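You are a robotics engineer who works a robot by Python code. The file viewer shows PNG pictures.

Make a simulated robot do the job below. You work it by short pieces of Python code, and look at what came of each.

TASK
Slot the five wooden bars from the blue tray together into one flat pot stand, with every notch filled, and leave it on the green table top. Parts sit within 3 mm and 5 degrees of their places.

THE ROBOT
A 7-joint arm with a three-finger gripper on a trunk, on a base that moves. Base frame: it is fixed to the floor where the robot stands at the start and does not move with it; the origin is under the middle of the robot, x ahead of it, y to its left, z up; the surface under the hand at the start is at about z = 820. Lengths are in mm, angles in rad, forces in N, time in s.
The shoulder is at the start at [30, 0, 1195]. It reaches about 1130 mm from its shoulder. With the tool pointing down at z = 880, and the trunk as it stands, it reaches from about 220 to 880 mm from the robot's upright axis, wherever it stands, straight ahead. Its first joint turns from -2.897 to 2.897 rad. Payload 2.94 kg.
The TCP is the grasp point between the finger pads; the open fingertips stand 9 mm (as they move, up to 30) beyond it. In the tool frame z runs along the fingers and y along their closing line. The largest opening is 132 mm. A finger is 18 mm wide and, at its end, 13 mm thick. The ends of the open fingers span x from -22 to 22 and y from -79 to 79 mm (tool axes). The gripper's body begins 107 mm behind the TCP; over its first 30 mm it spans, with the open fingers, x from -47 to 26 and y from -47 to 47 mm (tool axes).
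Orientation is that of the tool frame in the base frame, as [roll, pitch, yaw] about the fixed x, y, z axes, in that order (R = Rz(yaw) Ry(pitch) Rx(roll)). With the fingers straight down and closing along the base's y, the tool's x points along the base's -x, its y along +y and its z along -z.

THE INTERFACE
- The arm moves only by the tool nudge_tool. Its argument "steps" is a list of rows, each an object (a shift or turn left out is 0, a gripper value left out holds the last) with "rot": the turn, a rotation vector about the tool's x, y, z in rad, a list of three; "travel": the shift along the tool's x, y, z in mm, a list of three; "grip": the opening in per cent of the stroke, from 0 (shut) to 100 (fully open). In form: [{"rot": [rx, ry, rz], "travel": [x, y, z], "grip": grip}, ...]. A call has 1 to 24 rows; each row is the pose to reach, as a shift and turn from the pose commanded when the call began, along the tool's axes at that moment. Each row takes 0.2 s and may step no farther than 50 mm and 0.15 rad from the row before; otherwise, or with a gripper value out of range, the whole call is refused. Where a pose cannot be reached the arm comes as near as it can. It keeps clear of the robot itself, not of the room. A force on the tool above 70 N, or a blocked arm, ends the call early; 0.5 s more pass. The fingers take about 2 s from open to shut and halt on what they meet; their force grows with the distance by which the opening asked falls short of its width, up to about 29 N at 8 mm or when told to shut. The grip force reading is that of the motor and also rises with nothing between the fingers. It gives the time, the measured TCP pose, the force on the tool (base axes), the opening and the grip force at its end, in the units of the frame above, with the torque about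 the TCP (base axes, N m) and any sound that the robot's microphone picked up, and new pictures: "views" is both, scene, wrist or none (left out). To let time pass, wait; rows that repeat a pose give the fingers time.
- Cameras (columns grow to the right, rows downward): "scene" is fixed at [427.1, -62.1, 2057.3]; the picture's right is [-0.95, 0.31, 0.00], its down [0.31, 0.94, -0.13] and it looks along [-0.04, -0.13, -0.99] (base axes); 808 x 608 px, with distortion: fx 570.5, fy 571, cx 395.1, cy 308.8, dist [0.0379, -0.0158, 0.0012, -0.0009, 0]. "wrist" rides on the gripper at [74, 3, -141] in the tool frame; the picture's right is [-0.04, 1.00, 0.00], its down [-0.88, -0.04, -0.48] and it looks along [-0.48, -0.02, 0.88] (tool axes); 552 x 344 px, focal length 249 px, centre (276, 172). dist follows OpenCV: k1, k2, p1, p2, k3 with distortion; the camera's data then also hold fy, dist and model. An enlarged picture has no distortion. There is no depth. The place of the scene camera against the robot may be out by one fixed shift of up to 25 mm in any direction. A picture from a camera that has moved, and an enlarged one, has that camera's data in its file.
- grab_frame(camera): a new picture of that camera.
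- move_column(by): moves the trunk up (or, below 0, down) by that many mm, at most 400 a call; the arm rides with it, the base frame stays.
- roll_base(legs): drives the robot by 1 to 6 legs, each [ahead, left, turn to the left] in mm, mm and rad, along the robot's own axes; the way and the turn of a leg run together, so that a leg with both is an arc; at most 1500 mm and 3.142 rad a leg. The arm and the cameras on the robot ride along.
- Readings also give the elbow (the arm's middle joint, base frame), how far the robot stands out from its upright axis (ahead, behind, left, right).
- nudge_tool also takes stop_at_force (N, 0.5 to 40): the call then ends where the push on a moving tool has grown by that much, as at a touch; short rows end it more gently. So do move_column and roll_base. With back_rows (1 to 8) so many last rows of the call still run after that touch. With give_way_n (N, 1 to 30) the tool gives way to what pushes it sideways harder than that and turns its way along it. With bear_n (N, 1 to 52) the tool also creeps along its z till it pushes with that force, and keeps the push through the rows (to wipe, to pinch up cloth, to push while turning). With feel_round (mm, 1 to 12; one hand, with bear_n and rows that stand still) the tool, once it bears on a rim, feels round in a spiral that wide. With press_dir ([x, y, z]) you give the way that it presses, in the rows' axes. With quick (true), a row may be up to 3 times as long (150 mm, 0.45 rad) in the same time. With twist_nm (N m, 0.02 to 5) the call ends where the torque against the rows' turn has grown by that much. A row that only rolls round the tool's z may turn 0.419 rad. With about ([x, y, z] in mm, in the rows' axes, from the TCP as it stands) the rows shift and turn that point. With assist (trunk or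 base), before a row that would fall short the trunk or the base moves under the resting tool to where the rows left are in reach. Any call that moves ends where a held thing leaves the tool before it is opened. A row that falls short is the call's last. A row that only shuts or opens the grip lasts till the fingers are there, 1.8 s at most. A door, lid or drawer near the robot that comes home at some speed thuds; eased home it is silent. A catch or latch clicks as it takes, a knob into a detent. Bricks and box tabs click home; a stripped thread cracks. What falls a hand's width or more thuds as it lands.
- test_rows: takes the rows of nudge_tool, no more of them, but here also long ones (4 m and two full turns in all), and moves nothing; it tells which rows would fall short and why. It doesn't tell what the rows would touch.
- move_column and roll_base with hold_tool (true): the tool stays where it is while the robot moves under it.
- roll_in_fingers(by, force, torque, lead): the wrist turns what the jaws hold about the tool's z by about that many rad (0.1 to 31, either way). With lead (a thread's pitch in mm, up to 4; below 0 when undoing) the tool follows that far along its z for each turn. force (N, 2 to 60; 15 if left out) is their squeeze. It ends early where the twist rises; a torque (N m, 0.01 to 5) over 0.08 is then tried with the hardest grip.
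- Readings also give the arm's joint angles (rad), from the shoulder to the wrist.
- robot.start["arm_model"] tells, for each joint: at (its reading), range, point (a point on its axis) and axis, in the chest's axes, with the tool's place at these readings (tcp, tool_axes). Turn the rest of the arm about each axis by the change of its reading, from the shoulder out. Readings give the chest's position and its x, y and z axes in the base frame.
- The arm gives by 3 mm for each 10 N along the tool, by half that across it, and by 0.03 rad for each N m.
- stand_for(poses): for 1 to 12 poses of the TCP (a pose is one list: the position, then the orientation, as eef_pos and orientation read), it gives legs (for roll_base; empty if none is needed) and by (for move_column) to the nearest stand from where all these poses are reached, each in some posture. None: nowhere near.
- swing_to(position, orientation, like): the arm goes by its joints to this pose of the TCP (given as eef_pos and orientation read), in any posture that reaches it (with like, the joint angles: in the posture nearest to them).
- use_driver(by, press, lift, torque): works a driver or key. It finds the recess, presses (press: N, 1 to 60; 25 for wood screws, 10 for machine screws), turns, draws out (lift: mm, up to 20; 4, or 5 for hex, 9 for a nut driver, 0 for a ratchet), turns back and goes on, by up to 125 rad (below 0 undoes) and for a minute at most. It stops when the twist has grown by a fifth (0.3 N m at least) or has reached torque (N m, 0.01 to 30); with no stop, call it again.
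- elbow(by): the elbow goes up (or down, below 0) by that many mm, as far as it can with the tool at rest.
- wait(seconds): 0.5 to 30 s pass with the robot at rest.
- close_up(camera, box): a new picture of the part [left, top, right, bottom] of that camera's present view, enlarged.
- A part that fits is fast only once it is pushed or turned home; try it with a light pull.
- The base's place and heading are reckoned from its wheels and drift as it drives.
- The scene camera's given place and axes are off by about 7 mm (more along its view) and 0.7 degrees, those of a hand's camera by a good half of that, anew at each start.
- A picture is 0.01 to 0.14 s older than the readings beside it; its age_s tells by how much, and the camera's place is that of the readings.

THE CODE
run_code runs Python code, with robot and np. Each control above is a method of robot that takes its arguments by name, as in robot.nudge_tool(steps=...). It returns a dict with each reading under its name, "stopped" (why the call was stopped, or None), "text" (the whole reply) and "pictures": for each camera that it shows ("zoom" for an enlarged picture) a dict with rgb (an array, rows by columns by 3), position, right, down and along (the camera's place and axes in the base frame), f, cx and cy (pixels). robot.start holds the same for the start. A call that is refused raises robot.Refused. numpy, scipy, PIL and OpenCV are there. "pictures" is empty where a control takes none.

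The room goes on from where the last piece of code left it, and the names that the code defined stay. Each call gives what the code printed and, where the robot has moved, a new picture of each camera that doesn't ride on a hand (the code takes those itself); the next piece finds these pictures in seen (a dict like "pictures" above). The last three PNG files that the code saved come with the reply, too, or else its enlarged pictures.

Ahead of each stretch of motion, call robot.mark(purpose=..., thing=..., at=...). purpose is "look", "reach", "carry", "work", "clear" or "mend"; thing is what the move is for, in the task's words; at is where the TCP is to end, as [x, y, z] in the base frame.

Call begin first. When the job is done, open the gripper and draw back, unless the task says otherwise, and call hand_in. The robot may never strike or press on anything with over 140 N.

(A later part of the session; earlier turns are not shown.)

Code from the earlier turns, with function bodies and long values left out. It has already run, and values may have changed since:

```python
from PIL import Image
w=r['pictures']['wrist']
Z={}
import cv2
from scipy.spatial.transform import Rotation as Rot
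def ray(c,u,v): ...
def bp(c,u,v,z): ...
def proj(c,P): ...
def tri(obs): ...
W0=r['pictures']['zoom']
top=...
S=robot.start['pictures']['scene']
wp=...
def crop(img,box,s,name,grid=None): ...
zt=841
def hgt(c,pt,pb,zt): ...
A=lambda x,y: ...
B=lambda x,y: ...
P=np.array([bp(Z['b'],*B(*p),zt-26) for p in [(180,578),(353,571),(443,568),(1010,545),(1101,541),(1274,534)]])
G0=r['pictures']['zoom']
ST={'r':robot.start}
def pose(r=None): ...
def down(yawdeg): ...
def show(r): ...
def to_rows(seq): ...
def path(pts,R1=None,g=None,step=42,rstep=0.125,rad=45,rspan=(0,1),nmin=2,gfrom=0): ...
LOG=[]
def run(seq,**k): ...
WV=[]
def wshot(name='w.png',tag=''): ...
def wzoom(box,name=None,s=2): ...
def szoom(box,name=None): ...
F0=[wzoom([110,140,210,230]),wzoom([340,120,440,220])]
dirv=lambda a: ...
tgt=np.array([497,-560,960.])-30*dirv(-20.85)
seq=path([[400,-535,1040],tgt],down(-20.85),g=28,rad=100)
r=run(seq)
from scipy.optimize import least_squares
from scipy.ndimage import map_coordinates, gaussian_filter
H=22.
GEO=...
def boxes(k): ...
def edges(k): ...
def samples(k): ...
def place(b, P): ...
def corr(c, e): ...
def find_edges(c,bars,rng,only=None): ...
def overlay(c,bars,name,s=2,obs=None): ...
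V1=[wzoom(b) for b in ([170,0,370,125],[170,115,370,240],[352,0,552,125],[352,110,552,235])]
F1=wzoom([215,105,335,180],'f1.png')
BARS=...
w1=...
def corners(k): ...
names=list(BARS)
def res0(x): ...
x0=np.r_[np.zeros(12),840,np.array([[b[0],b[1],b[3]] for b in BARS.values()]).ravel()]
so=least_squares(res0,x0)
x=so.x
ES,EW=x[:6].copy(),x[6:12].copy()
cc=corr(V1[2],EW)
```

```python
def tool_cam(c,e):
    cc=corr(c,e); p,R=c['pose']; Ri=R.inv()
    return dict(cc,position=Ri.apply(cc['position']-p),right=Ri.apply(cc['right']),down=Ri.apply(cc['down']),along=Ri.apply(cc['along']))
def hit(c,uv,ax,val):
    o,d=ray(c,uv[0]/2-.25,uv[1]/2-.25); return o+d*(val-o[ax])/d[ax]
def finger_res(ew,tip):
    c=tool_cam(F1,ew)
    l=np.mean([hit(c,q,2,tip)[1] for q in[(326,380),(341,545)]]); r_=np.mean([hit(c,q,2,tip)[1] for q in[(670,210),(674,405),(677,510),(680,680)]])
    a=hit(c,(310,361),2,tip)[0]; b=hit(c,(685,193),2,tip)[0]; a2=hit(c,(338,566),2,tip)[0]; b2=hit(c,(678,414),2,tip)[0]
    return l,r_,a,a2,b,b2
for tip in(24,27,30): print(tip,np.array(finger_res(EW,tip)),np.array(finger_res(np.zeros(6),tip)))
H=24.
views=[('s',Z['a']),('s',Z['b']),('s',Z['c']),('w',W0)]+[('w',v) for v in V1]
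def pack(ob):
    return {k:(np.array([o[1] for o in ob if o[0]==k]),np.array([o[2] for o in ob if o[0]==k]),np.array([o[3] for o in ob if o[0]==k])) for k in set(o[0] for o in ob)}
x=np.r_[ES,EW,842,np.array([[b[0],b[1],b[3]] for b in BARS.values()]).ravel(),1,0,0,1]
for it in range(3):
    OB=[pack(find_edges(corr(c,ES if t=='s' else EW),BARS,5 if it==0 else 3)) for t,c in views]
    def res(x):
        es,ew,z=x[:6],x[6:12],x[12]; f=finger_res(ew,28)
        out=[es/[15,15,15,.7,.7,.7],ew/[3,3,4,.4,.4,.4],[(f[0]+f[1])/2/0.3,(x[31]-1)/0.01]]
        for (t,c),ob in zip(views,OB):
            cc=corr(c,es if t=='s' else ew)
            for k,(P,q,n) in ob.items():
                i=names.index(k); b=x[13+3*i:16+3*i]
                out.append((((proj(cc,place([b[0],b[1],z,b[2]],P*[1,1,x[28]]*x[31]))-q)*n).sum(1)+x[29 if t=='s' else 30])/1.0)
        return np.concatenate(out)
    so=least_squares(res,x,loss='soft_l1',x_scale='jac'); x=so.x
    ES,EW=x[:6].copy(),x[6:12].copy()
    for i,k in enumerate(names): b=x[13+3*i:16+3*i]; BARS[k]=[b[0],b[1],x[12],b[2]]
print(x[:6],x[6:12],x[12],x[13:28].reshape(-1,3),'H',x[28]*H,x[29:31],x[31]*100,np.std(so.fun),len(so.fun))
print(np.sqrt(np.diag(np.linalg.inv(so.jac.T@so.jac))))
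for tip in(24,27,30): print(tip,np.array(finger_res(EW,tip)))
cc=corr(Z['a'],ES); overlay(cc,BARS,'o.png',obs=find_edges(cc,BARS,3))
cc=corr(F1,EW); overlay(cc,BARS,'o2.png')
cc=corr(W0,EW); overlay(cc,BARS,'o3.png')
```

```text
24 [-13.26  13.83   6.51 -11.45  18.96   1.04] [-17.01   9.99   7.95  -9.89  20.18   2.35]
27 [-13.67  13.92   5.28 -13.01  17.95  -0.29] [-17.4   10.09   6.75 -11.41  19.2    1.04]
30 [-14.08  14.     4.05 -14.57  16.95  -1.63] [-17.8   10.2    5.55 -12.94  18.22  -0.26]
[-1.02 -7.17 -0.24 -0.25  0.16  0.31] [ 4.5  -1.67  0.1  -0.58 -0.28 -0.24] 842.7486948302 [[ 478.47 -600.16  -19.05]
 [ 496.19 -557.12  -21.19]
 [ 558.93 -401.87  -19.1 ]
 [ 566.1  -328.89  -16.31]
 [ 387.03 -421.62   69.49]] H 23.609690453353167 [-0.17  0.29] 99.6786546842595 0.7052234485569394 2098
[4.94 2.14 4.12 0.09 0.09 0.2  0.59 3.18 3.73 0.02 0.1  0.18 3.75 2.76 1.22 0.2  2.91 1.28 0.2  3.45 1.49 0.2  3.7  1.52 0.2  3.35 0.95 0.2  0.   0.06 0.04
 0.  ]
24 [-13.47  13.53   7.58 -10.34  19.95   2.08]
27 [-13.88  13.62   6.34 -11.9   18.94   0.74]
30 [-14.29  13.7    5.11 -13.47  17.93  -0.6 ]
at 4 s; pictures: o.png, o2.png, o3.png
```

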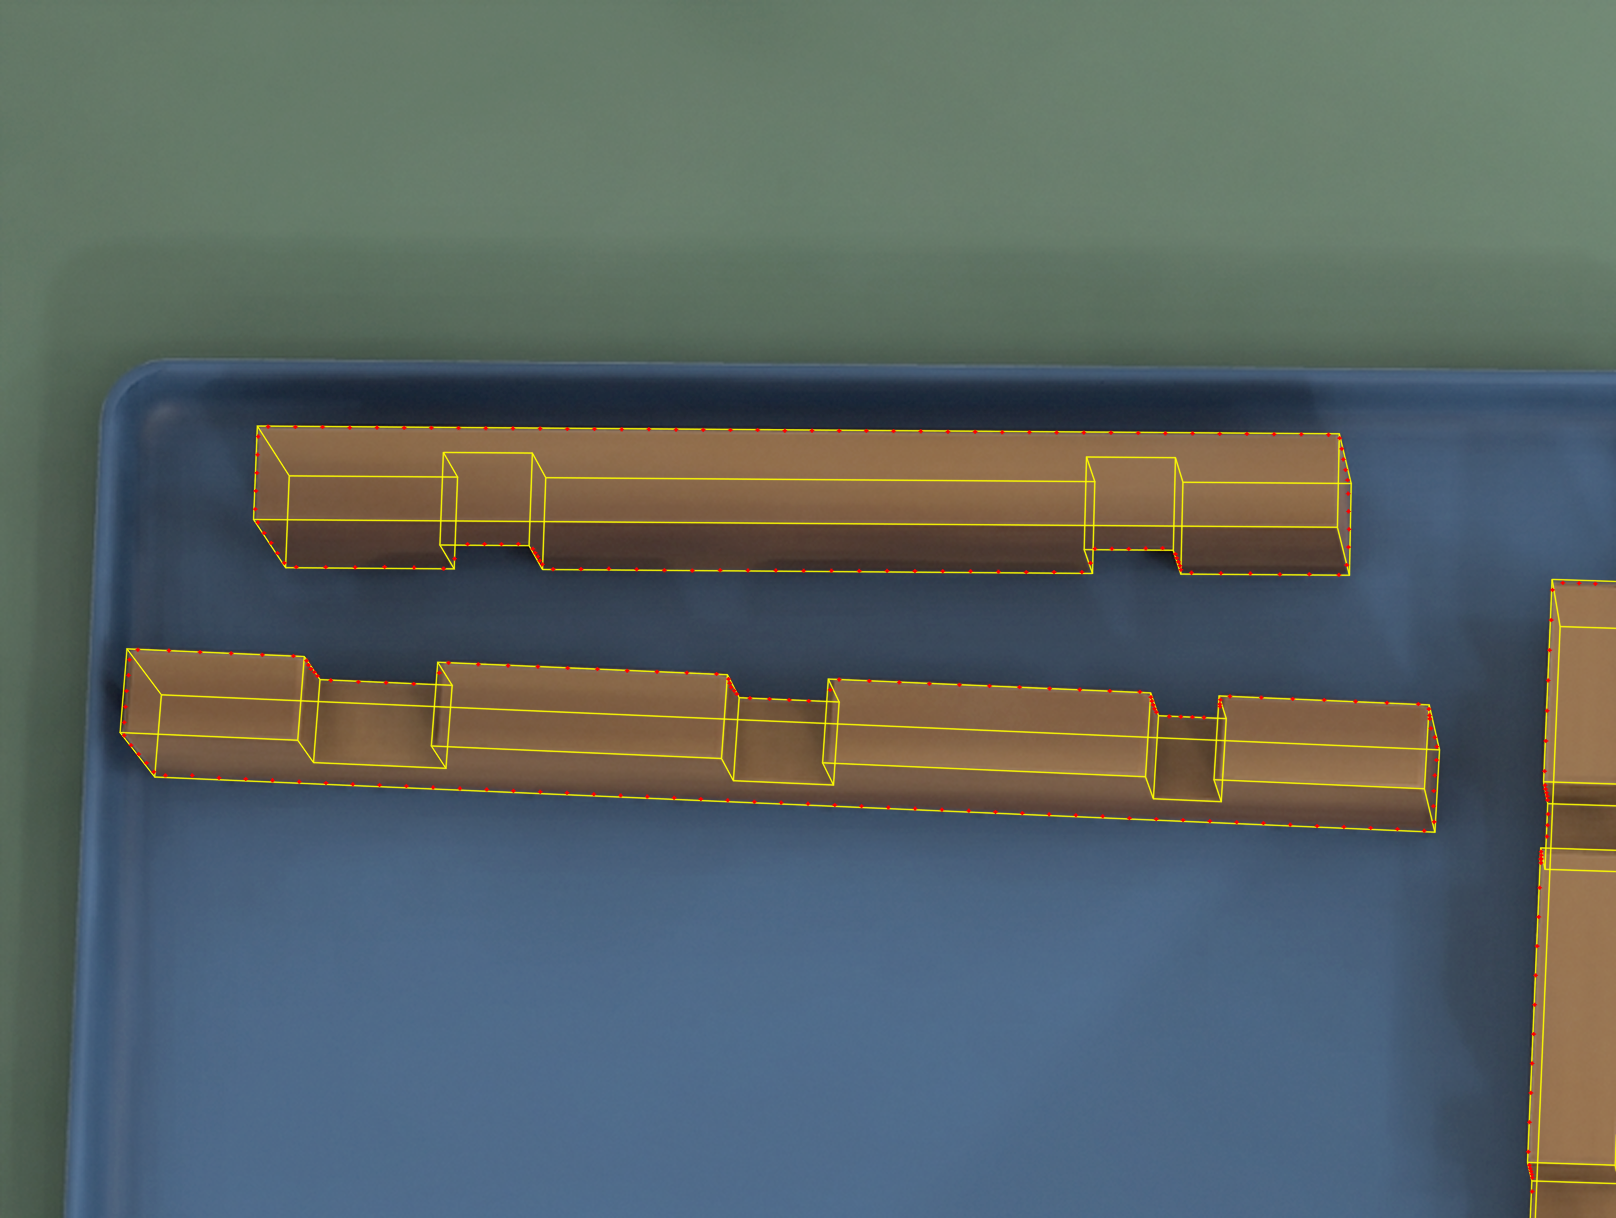

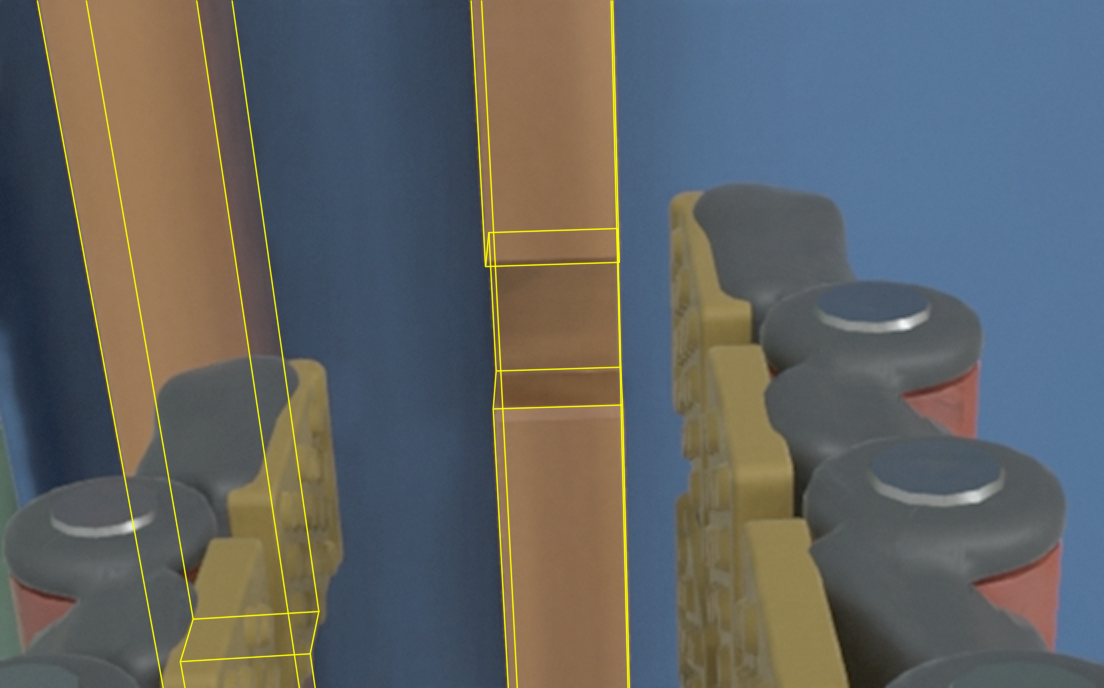

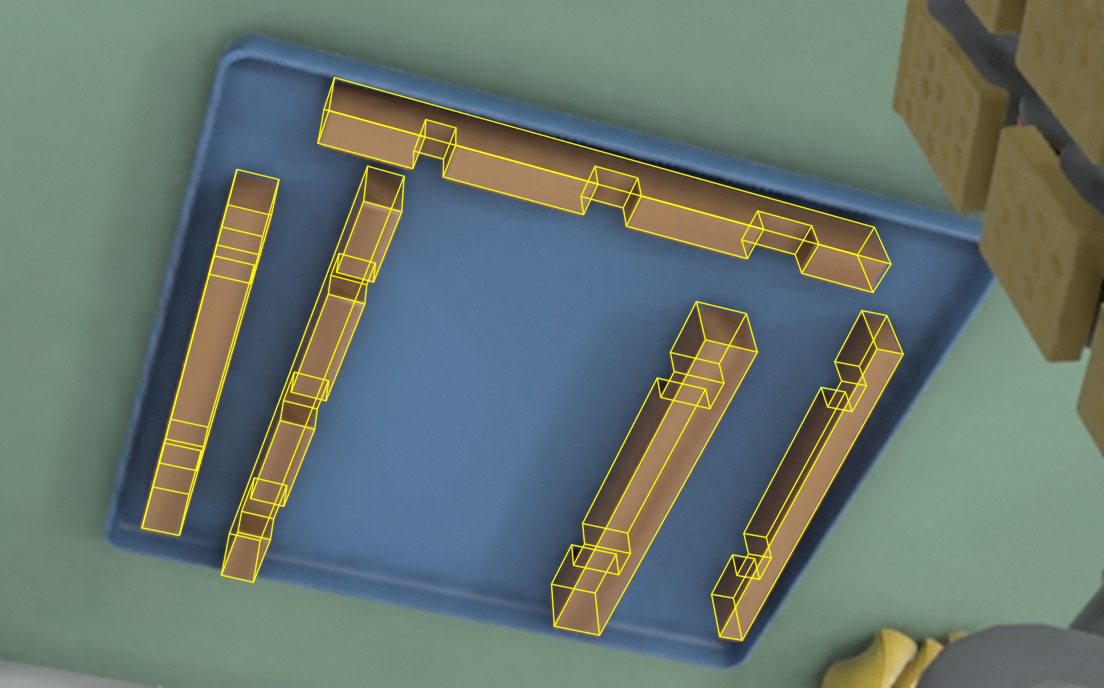

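```python
def rim_pts(c,lines):
    img=gaussian_filter(c['rgb'].astype(float),(0.8,0.8,0)); out=[]
    for a,b in lines:  # a inside (blue), b outside (green)
        t=np.linspace(0,1,400)[:,None]; xy=np.array(a)*(1-t)+np.array(b)*t
        s=map_coordinates(img[...,2]-img[...,1],[xy[:,1],xy[:,0]],order=1); i=np.where(s>0)[0][-1]; out.append(xy[i])
    return out
U,V=dirv(-18.6),dirv(71.4)
cs=corr(Z['b'],ES); cw=corr(WV[0],EW)
ps=rim_pts(cs,[((u,470),(u,510)) for u in(150,400,650)]); pw=rim_pts(cw,[((450,v),(551,v)) for v in(50,100,150,190)])
for z in(817,830,835,840): print(z,np.array([[bp(cs,*p,z)@U,bp(cs,*p,z)@V] for p in ps]).ravel(),np.array([[bp(cw,*p,z)@U,bp(cw,*p,z)@V] for p in pw]).ravel())
def local(k,P): b=BARS[k]; return Rot.from_euler('z',-b[3],degrees=True).apply(P-np.array(b[:3]))
cs2=corr(Z['c'],ES); print('L2',[local('L2',bp(cs2,*p,832)) for p in rim_pts(cs2,[((430,v),(480,v)) for v in(100,300,500)])])
cs2=corr(Z['a'],ES); print('M',[local('M',bp(cs2,*p,832)) for p in rim_pts(cs2,[((u,200),(u,160)) for u in(200,400,600)])])
print('N',[local('N',bp(cw,*p,832)) for p in pw])
crop(Z['b']['rgb'],(0,380,300,520),4,'cb.png')
Image.fromarray(V1[3]['rgb']).resize((1104,688),Image.LANCZOS).save('v13.png')
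```

```text
817 [ 733.61 -104.29  642.33 -103.31  551.04 -102.52] [579.55 -88.26 630.14 -89.26 691.55 -89.86 750.94 -90.43]
830 [ 730.39 -102.46  640.06 -101.49  549.73 -100.71] [ 577.89 -100.61  626.18 -101.57  684.78 -102.13  741.47 -102.68]
835 [ 729.15 -101.76  639.19 -100.79  549.22 -100.01] [ 577.26 -105.36  624.65 -106.3   682.18 -106.86  737.83 -107.4 ]
840 [ 727.91 -101.05  638.32 -100.09  548.72  -99.32] [ 576.62 -110.11  623.13 -111.03  679.58 -111.58  734.18 -112.11]
L2 [array([-91.28,  21.12, -10.75]), array([ -1.23,  23.31, -10.75]), array([ 87.21,  25.35, -10.75])]
M [array([ 76.57, -26.55, -10.75]), array([  1.87, -26.44, -10.75]), array([-72.83, -26.38, -10.75])]
N [array([-62.6 ,  31.17, -10.75]), array([-14.74,  28.3 , -10.75]), array([ 43.36,  25.41, -10.75]), array([ 99.56,  22.62, -10.75])]
at 4 s; pictures: cb.png, v13.png
```

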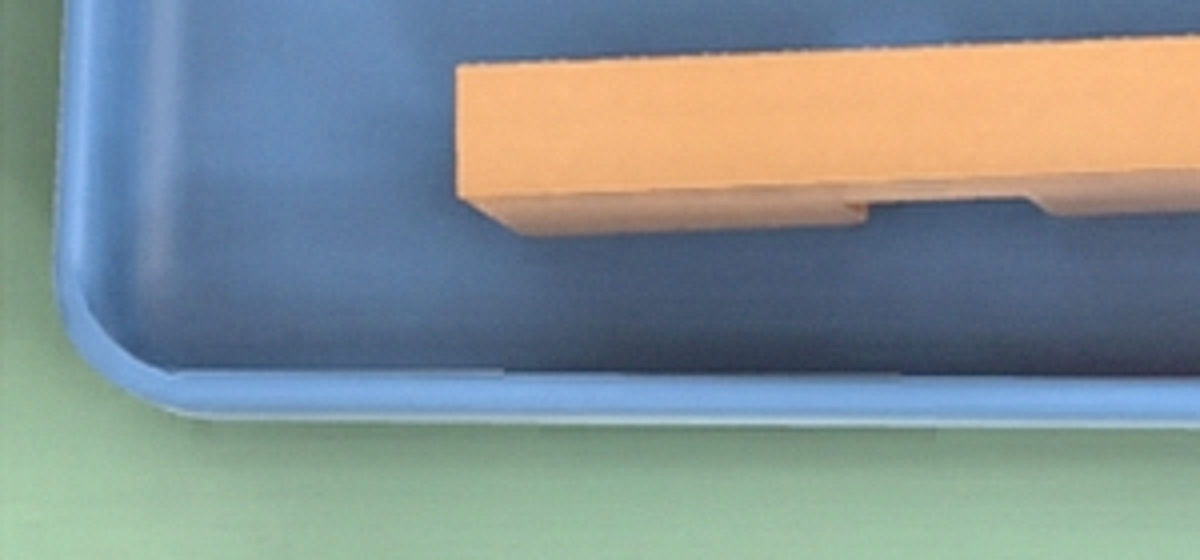

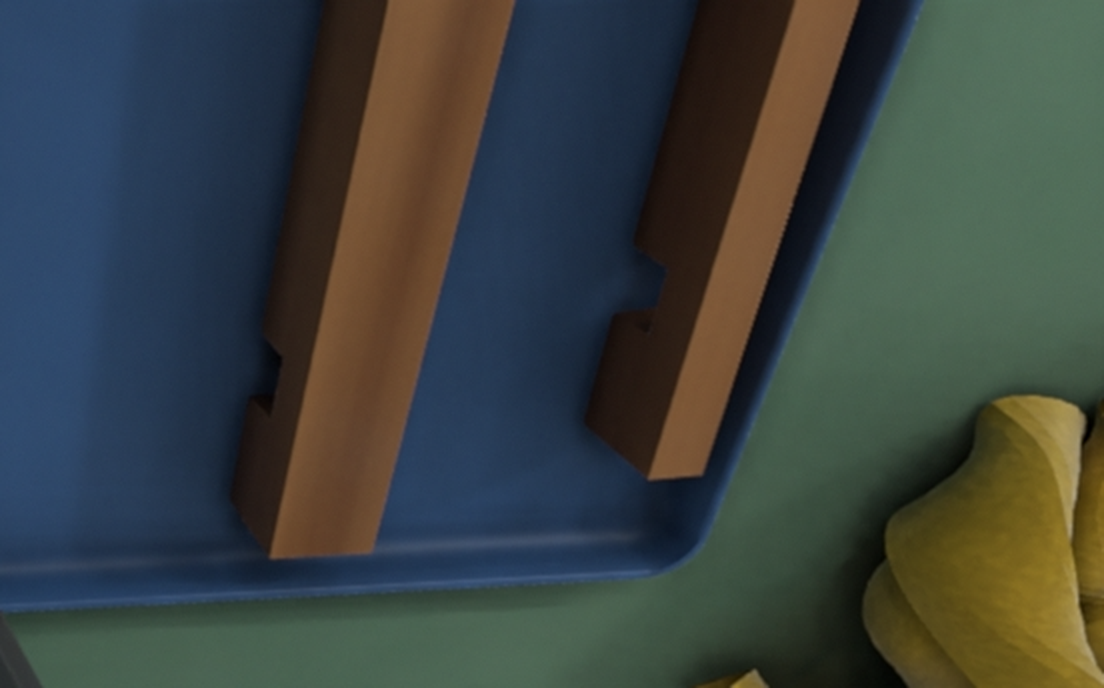

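```python
b=BARS['L1']; gp=place(b,[-30,0,0]); gp[2]=855
robot.mark(purpose='reach',thing='first long wooden bar',at=gp.tolist())
r=run(path([gp+[0,0,28]],down(b[3]),step=30)); print(gp)
c=wshot(tag='nearL1')
V2=[wzoom(b) for b in ([170,0,370,125],[170,150,370,275],[352,0,552,125],[352,130,552,255])]
def fit(views,bars,free,dof=(0,1,2,3),rngs=(14,6,3),prior=None,verbose=True):
    bars={k:np.r_[b,0,0][:6].astype(float) for k,b in bars.items()}; dof=list(dof); info={}
    for rng in rngs:
        OB=[pack(find_edges(c,bars,rng,only=free)) for c in views]
        for k in free:
            b0=bars[k].copy()
            def res(x):
                b=b0.copy(); b[dof]=x[:-1]
                out=[(x[:-1]-b0[dof])/10,[x[-1]/0.2]]
                for c,ob in zip(views,OB):
                    if k in ob: P,q,n=ob[k]; out.append(((proj(c,place(b,P))-q)*n).sum(1)+x[-1])
                return np.concatenate(out)
            so=least_squares(res,np.r_[b0[dof],0],loss='soft_l1',f_scale=0.7); bars[k][dof]=so.x[:-1]
            info[k]=(len(so.fun),round(float(np.std(so.fun)),2),round(float(so.x[-1]),2),np.sqrt(np.diag(np.linalg.inv(so.jac.T@so.jac)))[:-1])
    if verbose:
        for k in free: print(k,bars[k],*info[k])
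    return bars
for VV in (V1,V2): bb=fit([corr(v,EW) for v in VV],BARS,['L1','M','W','N'])
overlay(corr(c,EW),bb,'o.png')
```

```text
t 4.9 p [ 469.1 -546.4  881.7] yaw/tilt [-20.95   0.17  -0.32] F [-0.6, -0.2, -0.1] M [-0.02, 0.0, 0.01] w 28.6 gf 0.1 stop None
[ 468.21 -546.28  855.  ]
L1 [ 496.56 -557.32  841.1   -21.2     0.      0.  ] 235 0.43 0.56 [0.11 0.06 0.37 0.03]
M [ 478.65 -600.32  843.19  -19.12    0.      0.  ] 57 0.35 -0.08 [0.1  0.13 0.45 0.09]
W [ 559.38 -401.68  842.43  -19.09    0.      0.  ] 120 0.33 -0.15 [0.18 0.19 0.4  0.05]
N [ 566.39 -328.6   842.5   -16.27    0.      0.  ] 136 0.46 -0.19 [0.16 0.23 0.32 0.05]
L1 [ 496.01 -558.67  842.57  -21.27    0.      0.  ] 195 0.32 0.27 [0.09 0.04 0.91 0.02]
M [ 478.02 -601.51  843.3   -19.23    0.      0.  ] 61 0.57 -0.44 [0.07 0.11 0.3  0.05]
W [ 558.76 -403.31  842.52  -19.08    0.      0.  ] 97 0.45 -0.46 [0.2  0.26 0.37 0.04]
N [ 565.07 -330.99  843.08  -16.21    0.      0.  ] 49 0.69 -0.8 [1.18 0.9  0.97 0.15]
at 5 s; pictures: scene, w.png, o.png
```

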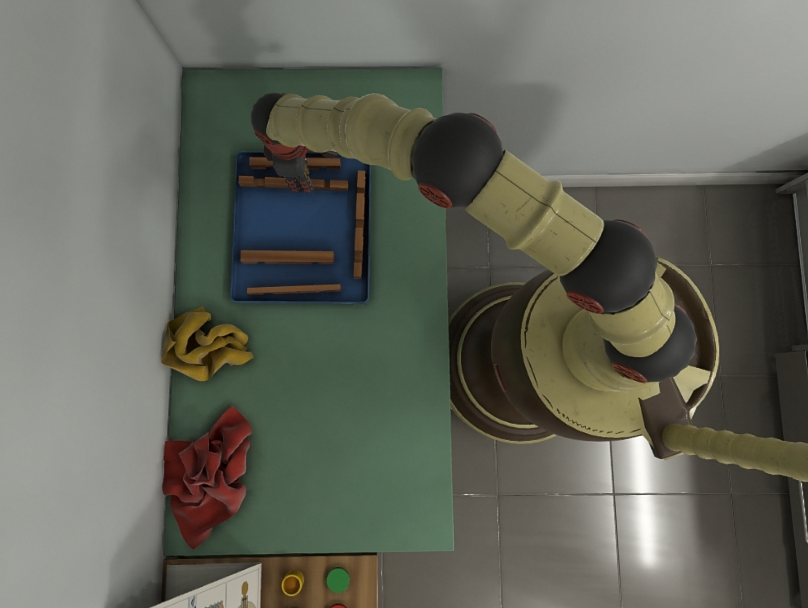

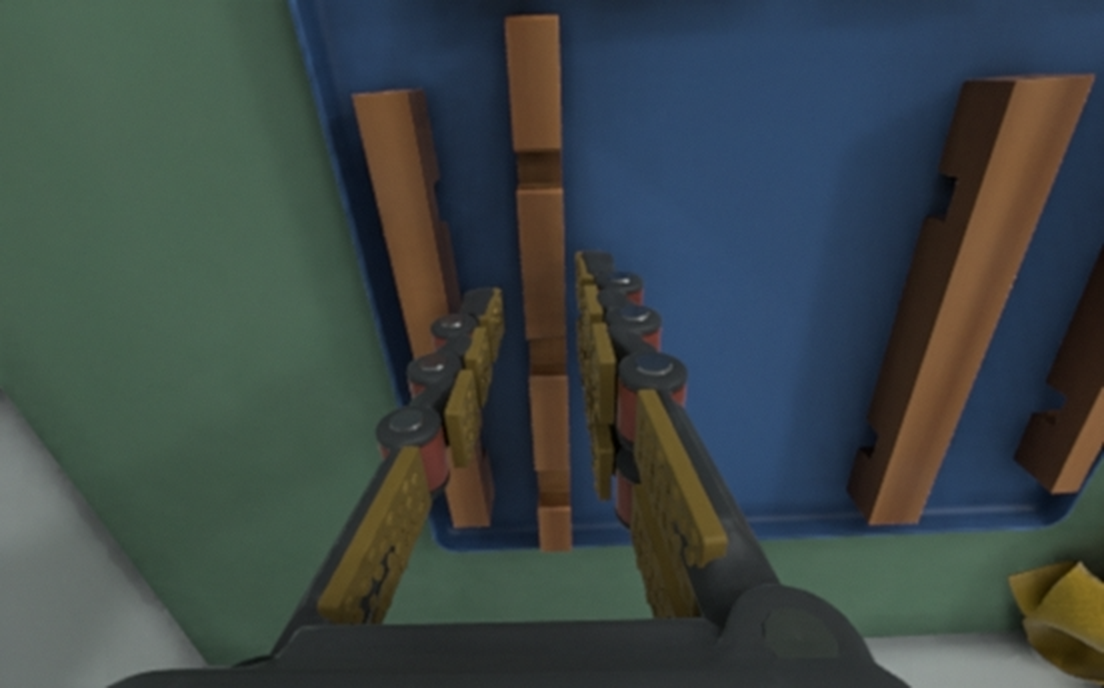

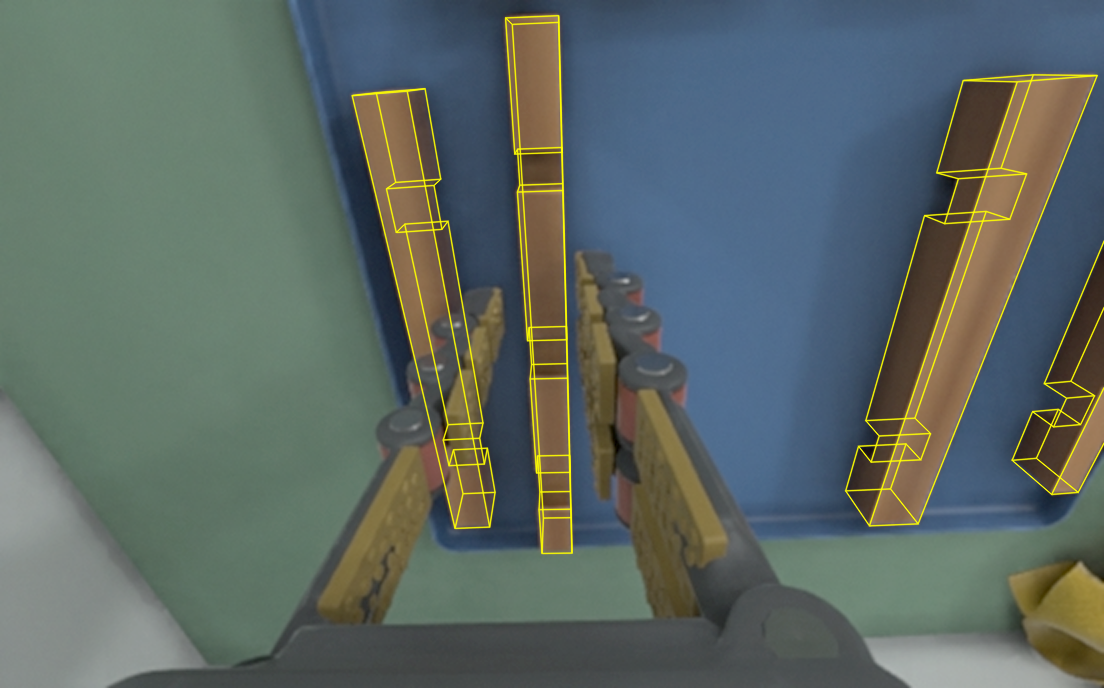

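```python
def blend(Rt,a=0.5):
    # full yaw, part of the tilt (readings are noisy)
    p,R=pose(); v=(R.inv()*Rt).as_rotvec(); return R*Rot.from_rotvec(v*[a,a,1])
def grip(wd,n=1):
    r=robot.nudge_tool(steps=[{'grip':wd/132*100}]*n); ST['r']=r; LOG.append(r); show(r); return r
b=bb['L1']; gp=place(b,[-30,0,0]); gp[2]=856
r=run(path([gp],blend(down(b[3])),step=10),stop_at_force=6); print(gp)
if not r['stopped']:
    r=grip(0)
V3=[wzoom(b) for b in ([170,0,370,125],[170,170,370,295],[352,0,552,125],[352,160,552,285])]
bb=fit([corr(v,EW) for v in V3],bb,['L1','M','W'])
F3=wzoom([215,105,335,180],'f1.png'); G3=szoom([235,120,370,221],'g1.png'); c=wshot()
```

```text
t 6.5 p [ 469.  -548.8  855.8] yaw/tilt [-21.29  -0.11  -0.15] F [0.7, -0.1, 0.4] M [-0.02, 0.02, -0.01] w 28.6 gf 0.0 stop None
[ 468.06 -547.79  856.  ]
t 7.5 p [ 469.4 -548.4  855.7] yaw/tilt [-21.29   0.    -0.15] F [-0.4, -0.5, 0.1] M [0.01, -0.02, -0.01] w 15.8 gf 28.9 stop None
L1 [ 497.01 -560.31  844.02  -21.19    0.      0.  ] 128 0.46 0.32 [0.32 0.18 1.05 0.02]
M [ 480.09 -600.93  844.02  -19.11    0.      0.  ] 44 0.56 -0.33 [0.08 0.12 0.26 0.06]
W [ 560.66 -402.36  843.4   -19.04    0.      0.  ] 78 0.35 -0.41 [0.2  0.21 0.26 0.04]
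at 8 s; pictures: scene, f1.png, g1.png, w.png
```

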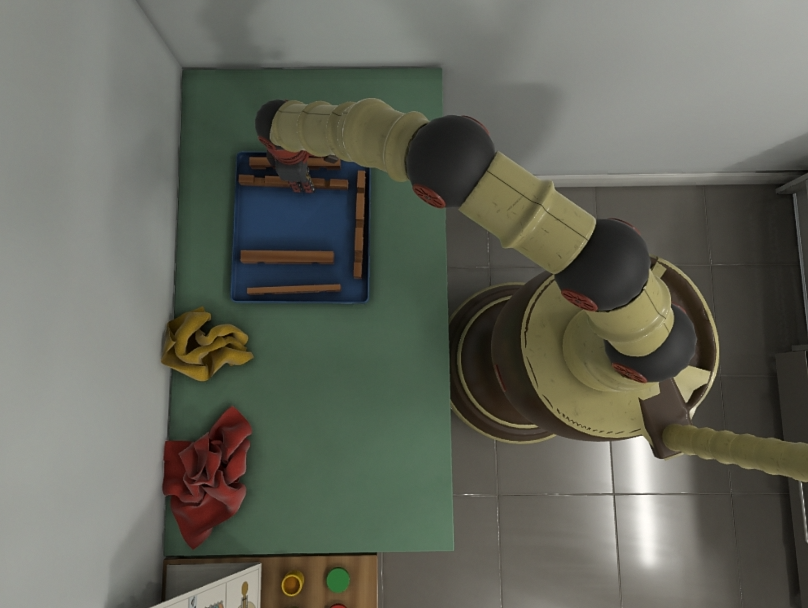

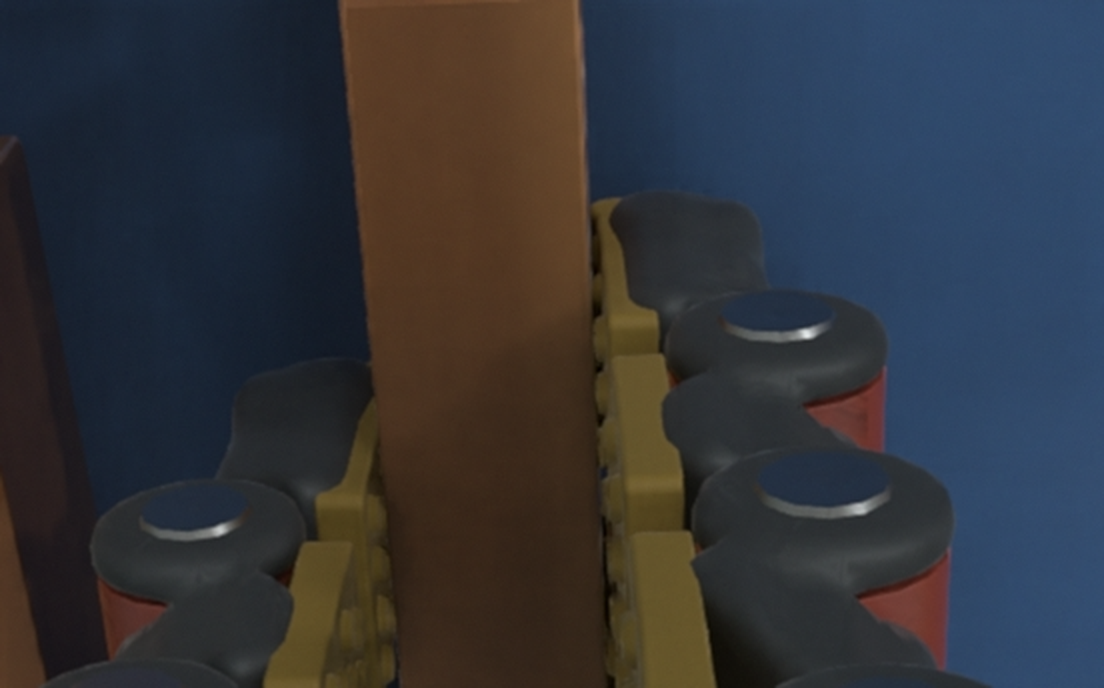

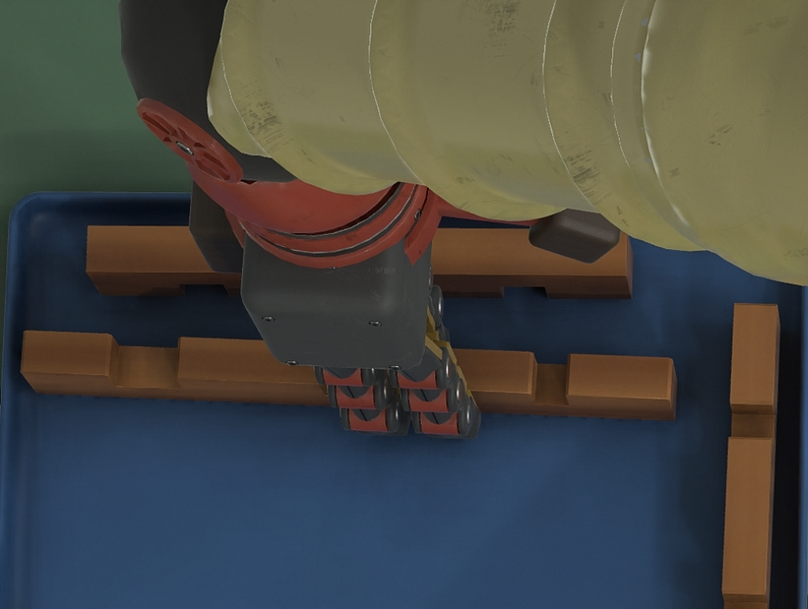

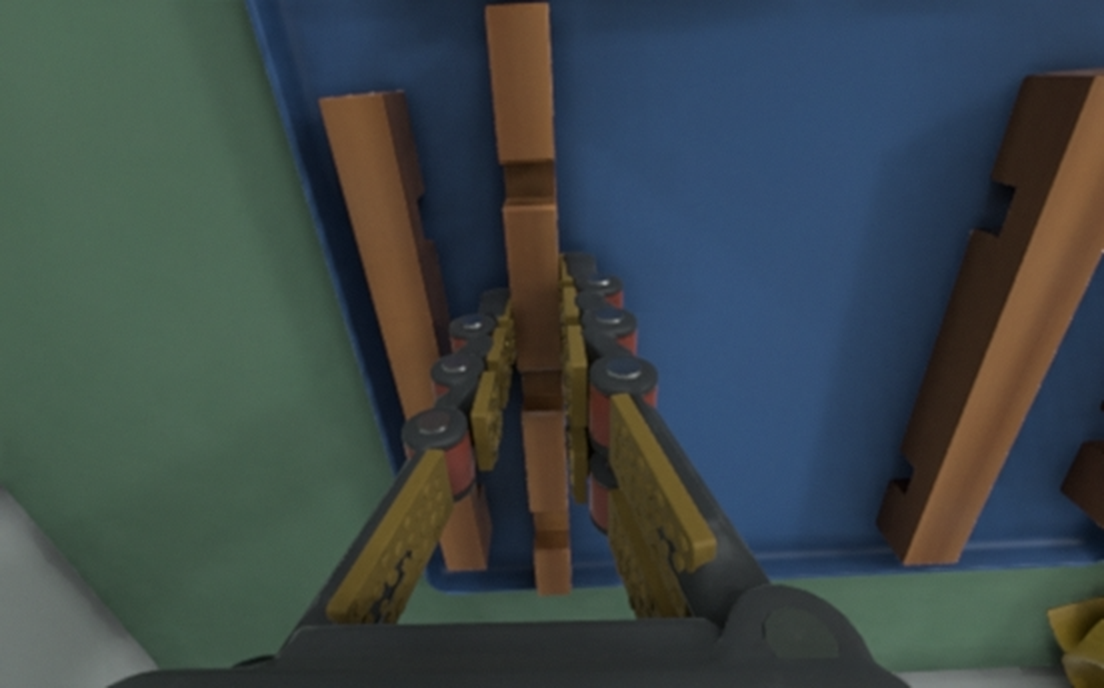

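```python
for i in(0,1): Image.fromarray(F0[i]['rgb']).resize((1104,688),Image.LANCZOS).save(f'f0{i}.png')
```

```text
at 8 s; pictures: f00.png, f01.png
```

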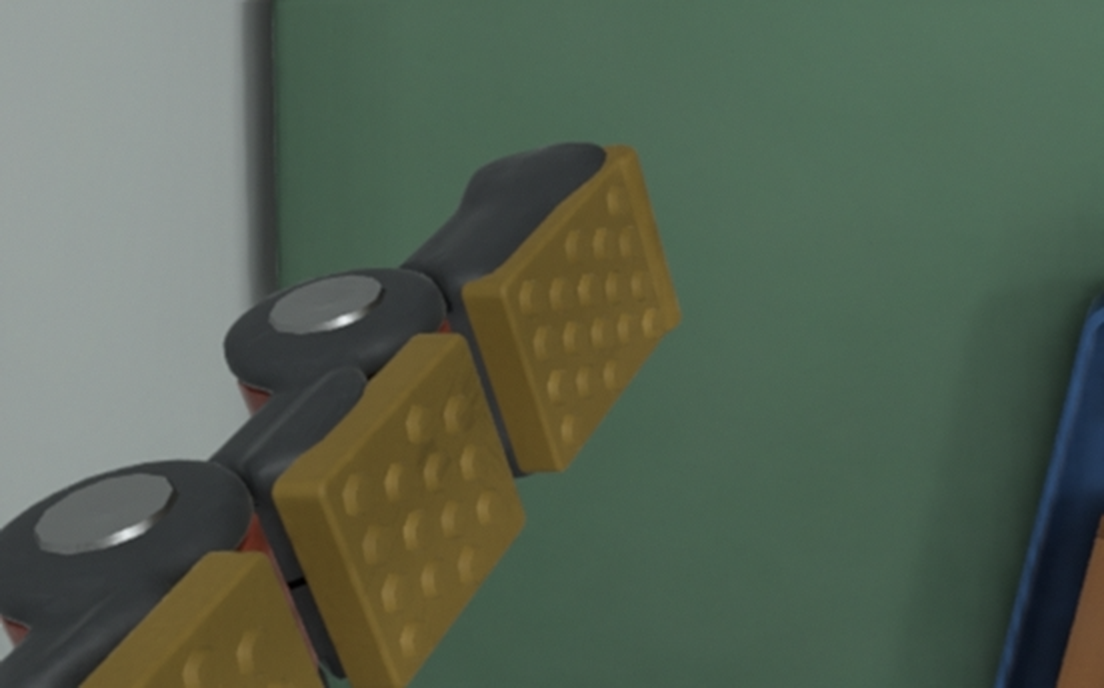

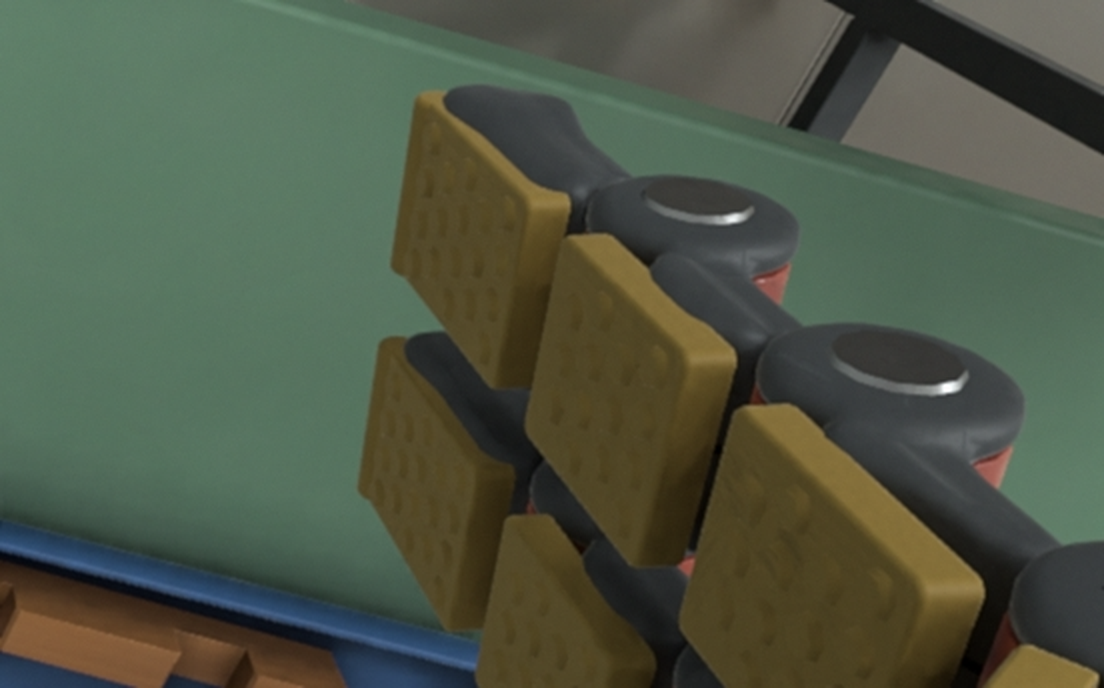

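```python
cl,cr=tool_cam(F0[0],EW),tool_cam(F0[1],EW); print(cl['position'])
for q in[(635,147),(682,322),(503,287),(563,471)]: print('L',hit(cl,q,1,-66.1))
for q in[(417,93),(391,270),(379,340),(358,490),(530,198),(497,389),(482,467),(450,630)]: print('R',hit(cr,q,1,66.1))
for F,qs in((F1,[(322,361),(672,194)]),(F3,[None,(592,201)])):
    c_=tool_cam(F,EW)
    if qs[0]: print(hit(c_,qs[0],0,hit(cl,(635,147),1,-66.1)[0]))
    print(hit(c_,qs[1],0,hit(cr,(417,93),1,66.1)[0]))
```

```text
[  75.67    6.77 -138.63]
L [  7.22 -66.1    7.35]
L [-10.22 -66.1    7.22]
L [  8.03 -66.1  -17.88]
L [ -8.63 -66.1  -17.79]
R [15.35 66.1  19.84]
R [-3.69 66.1  19.7 ]
R [-12.07  66.1   20.12]
R [-30.6   66.1   19.71]
R [16.58 66.1  -8.37]
R [-1.24 66.1  -8.96]
R [-9.31 66.1  -8.93]
R [-27.72  66.1   -8.72]
[  7.22 -13.7   24.79]
[15.35 14.02 37.53]
[15.35  7.1  36.17]
at 8 s; pictures: none, as the robot has not moved
```

```python
c0=tool_cam(F1,np.zeros(6)); M=np.array([c0['right'],c0['down'],c0['along']])
EW[:3]+=M@np.array([4.1,0.8,-3.7]); print(tool_cam(F1,EW)['position'])
sh=down(-21).apply([4.1,0.8,-3.7]); ES[:3]+=np.array([S['right'],S['down'],S['along']])@sh
for k in BARS: BARS[k]=np.r_[np.array(BARS[k][:3])+sh,BARS[k][3],0,0]
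def Tb(b): return np.array(b[:3]),Rot.from_euler('ZYX',np.r_[b,0,0][3:6],degrees=True)
def inhand(b,ps=None):
    p,R=ps or pose(); q,Q=Tb(b); return R.inv().apply(q-p),R.inv()*Q
def carried(h,ps=None):
    p,R=ps or pose(); return np.r_[p+R.apply(h[0]),(R*h[1]).as_euler('ZYX',degrees=True)]
def tcp_for(h,b):
    q,Q=Tb(b); R=Q*h[1].inv(); return q-R.apply(h[0]),R
bb=fit([corr(v,EW) for v in V3],BARS,['L1','M','W'])
hL1=inhand(bb['L1']); print(hL1[0])
YU=-18.6; C=520*U+70*V
gL1=np.r_[(C+60*U)[:2],844,YU+90,0,0]
pt,Rt=tcp_for(hL1,gL1); print(pt)
p,R=pose()
seq=path([p+[0,0,85],pt+[0,0,88],pt+[0,0,12]],Rt,rad=45,rspan=(0.1,0.9),step=45)
print(len(seq),robot.test_rows(steps=to_rows(seq))['text'])
robot.mark(purpose='carry',thing='first long wooden bar',at=pt.tolist())
r=run(seq)
V4=[wzoom(b) for b in ([170,0,370,125],[170,170,370,295])]
cur={'L1':carried(hL1)}; print(cur)
cur=fit([corr(v,EW) for v in V4],cur,['L1']); print(inhand(cur['L1'])[0])
c=wshot()
```

```text
[  79.08    9.74 -143.18]
L1 [ 493.48 -558.07  847.67  -21.18    0.      0.  ] 128 0.45 0.32 [0.32 0.18 1.06 0.02]
M [ 476.54 -598.68  847.74  -19.11    0.      0.  ] 45 0.57 -0.33 [0.08 0.12 0.26 0.06]
W [ 557.13 -400.11  847.08  -19.05    0.      0.  ] 76 0.35 -0.4 [0.22 0.22 0.29 0.04]
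[-25.95  -0.25   8.03]
[ 563.46 -143.14  852.03]
22 every row is in reach
t 12.5 p [ 563.7 -143.8  863.8] yaw/tilt [70.91  0.   -0.21] F [0.1, 0.1, -0.9] M [0.01, 0.0, 0.03] w 15.8 gf 28.9 stop None
{'L1': array([ 572.45, -119.37,  855.77,   71.02,    0.  ,   -0.06])}
L1 [ 572.43 -118.44  854.59   70.91    0.     -0.06] 129 0.71 -0.0 [0.13 0.26 0.82 0.02]
[-26.82   0.07   9.21]
at 12 s; pictures: scene, w.png
```

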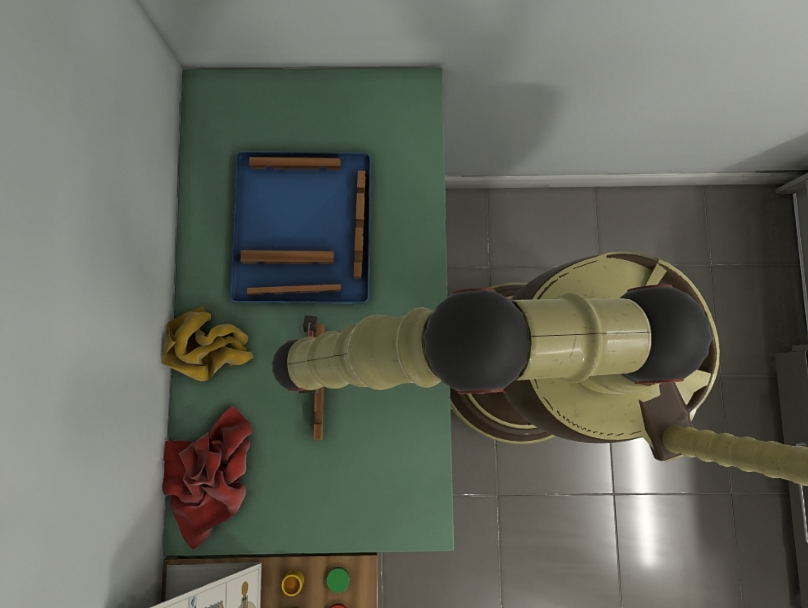

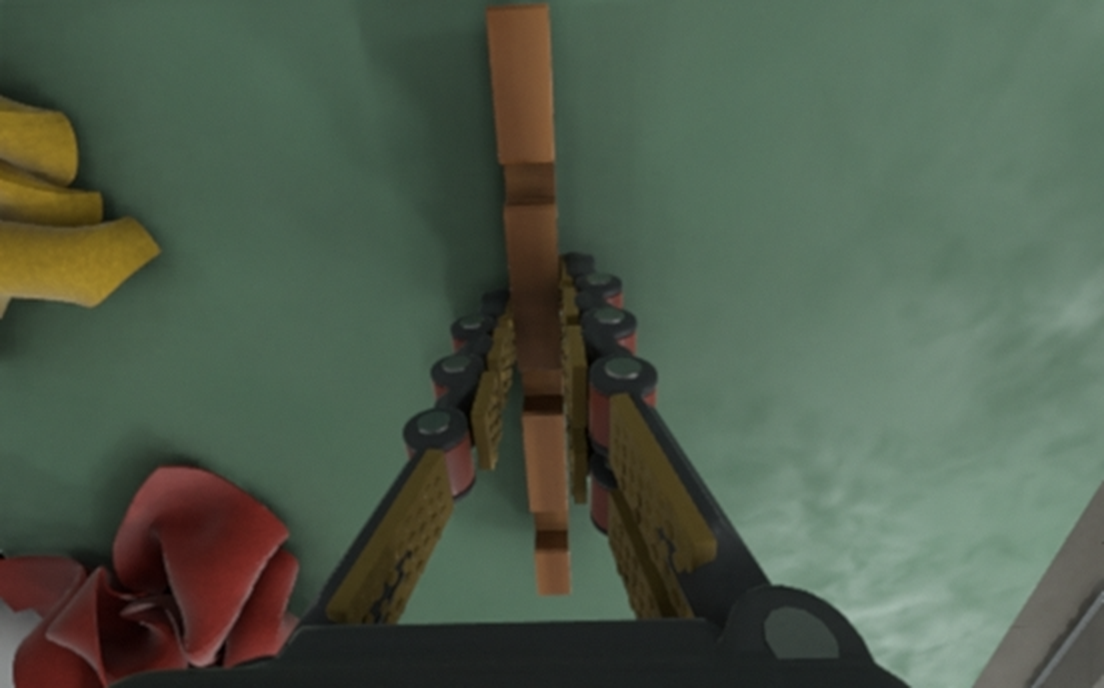

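```python
def line(pt,Rt,step,g=None):
    p,R=pose(); n=max(1,int(np.ceil(np.linalg.norm(pt-p)/step))); v=(R.inv()*Rt).as_rotvec()
    return [(p+(pt-p)*i/n,R*Rot.from_rotvec(v*min(1,2*i/n)),g) for i in range(1,n+1)]
p,R=pose()
r=run(line(np.r_[p[:2],848.5],blend(down(71.1)),2),stop_at_force=3); print(r['text'])
```

```text
t 14.6 p [ 562.9 -143.5  852.7] yaw/tilt [71.48  0.11 -0.03] F [-0.3, -0.1, -0.8] M [-0.01, 0.01, 0.03] w 15.8 gf 28.9 stop stopped in row 8: the force on the tool changed by as much as was asked; the commanded pose now lies on the row's line, as far along as the tool got
clock: 14.6
eef_pos: [562.9, -143.5, 852.7]
orientation: [-3.141, -0.002, -1.894]
ft_force: [-0.3, -0.1, -0.8]
moment: [-0.01, 0.01, 0.03]
width: 15.8
gripper_force: 28.9
joint angles: [0.265, 0.407, 0.7, 1.522, 0.0, 0.508, -1.511]
elbow: [327.2, -81.6, 1459.9]
joints allow a turn about the tool's z of: [4.363, -1.396]
trunk travel left (down, up): [-259.0, 281.0]
robot x, y, heading: [-1.6, -0.2, -0.002]
stands out: [623.0, 270.0, 270.0, 270.0]
chest position: [6.5, -0.0, 1192.9]
chest axes: [[1.0, 0.0, -0.005], [0.0, 1.0, 0.0003], [0.005, -0.0003, 1.0]]
stopped in row 8: the force on the tool changed by as much as was asked; the commanded pose now lies on the row's line, as far along as the tool got
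at 15 s; pictures: scene
```

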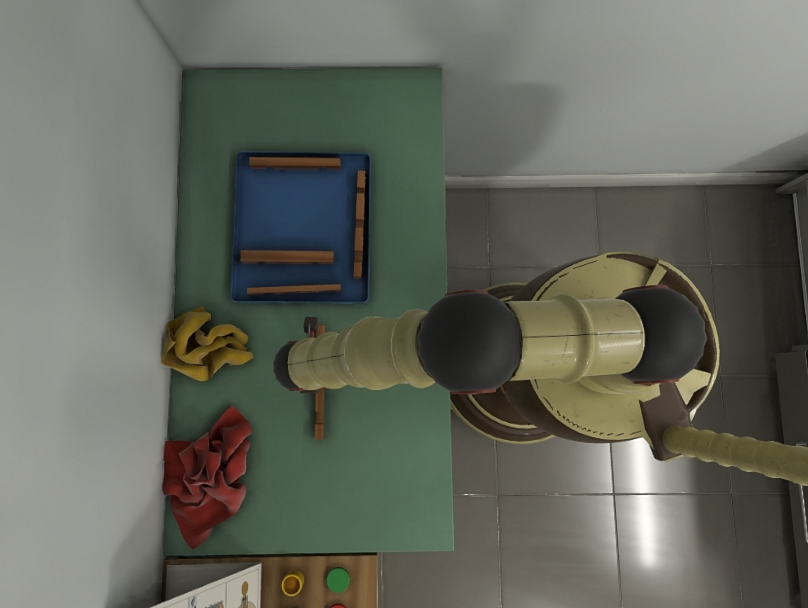

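```python
BARS['L1']=carried(hL1); BARS['L1'][[2,4,5]]=[844,0,0]
p,R=pose()
robot.mark(purpose='clear',thing='first long wooden bar',at=p.tolist())
r=grip(28)
V5=[wzoom(b) for b in ([170,0,370,125],[170,180,370,305])]
cur=fit([corr(v,EW) for v in V5],{'L1':BARS['L1']},['L1'],dof=(0,1,3))
b=BARS['L2']; gp=place(b,[-26,0,0]); gp[2]=862.8
robot.mark(purpose='reach',thing='second long wooden bar',at=gp.tolist())
r=run(path([p+[0,0,85],gp+[0,0,75],gp+[0,0,22]],blend(down(b[3])),rad=45)); print(gp)
V6=[wzoom(b) for b in ([170,0,370,125],[170,160,370,285],[0,90,200,215],[0,170,200,295])]
bb=fit([corr(v,EW) for v in V6],BARS,['L2'])
bb=fit([corr(v,EW) for v in V6],BARS,['L2'],dof=(0,1,3))
print(inhand(bb['L2'])[0])
c=wshot(); S6=szoom([250,315,420,443],'s.png')
_=fit([corr(S6,ES)],BARS,['L1'],dof=(0,1,3))
```

```text
t 15.6 p [ 562.7 -143.7  852.5] yaw/tilt [71.48  0.11 -0.03] F [0.2, -0.7, -0.1] M [0.02, -0.01, -0.01] w 28.5 gf 0.1 stop None
L1 [ 572.14 -119.23  844.     71.49    0.      0.  ] 176 0.73 0.15 [0.06 0.13 0.02]
t 19.1 p [ 374.2 -445.1  885. ] yaw/tilt [69.53 -0.52  0.03] F [-1.0, 0.3, 0.3] M [-0.02, -0.01, -0.02] w 28.5 gf 0.1 stop None
[ 374.38 -443.76  862.8 ]
L2 [ 385.54 -418.68  846.41   69.39    0.      0.  ] 155 0.52 0.45 [0.23 0.52 0.56 0.03]
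L2 [ 385.88 -417.76  846.45   69.39    0.      0.  ] 168 0.52 0.43 [0.04 0.08 0.02]
[-29.35  -1.41  38.82]
L1 [ 570.63 -119.99  844.     71.58    0.      0.  ] 112 0.49 -0.72 [0.07 0.1  0.05]
at 19 s; pictures: scene, w.png, s.png
```

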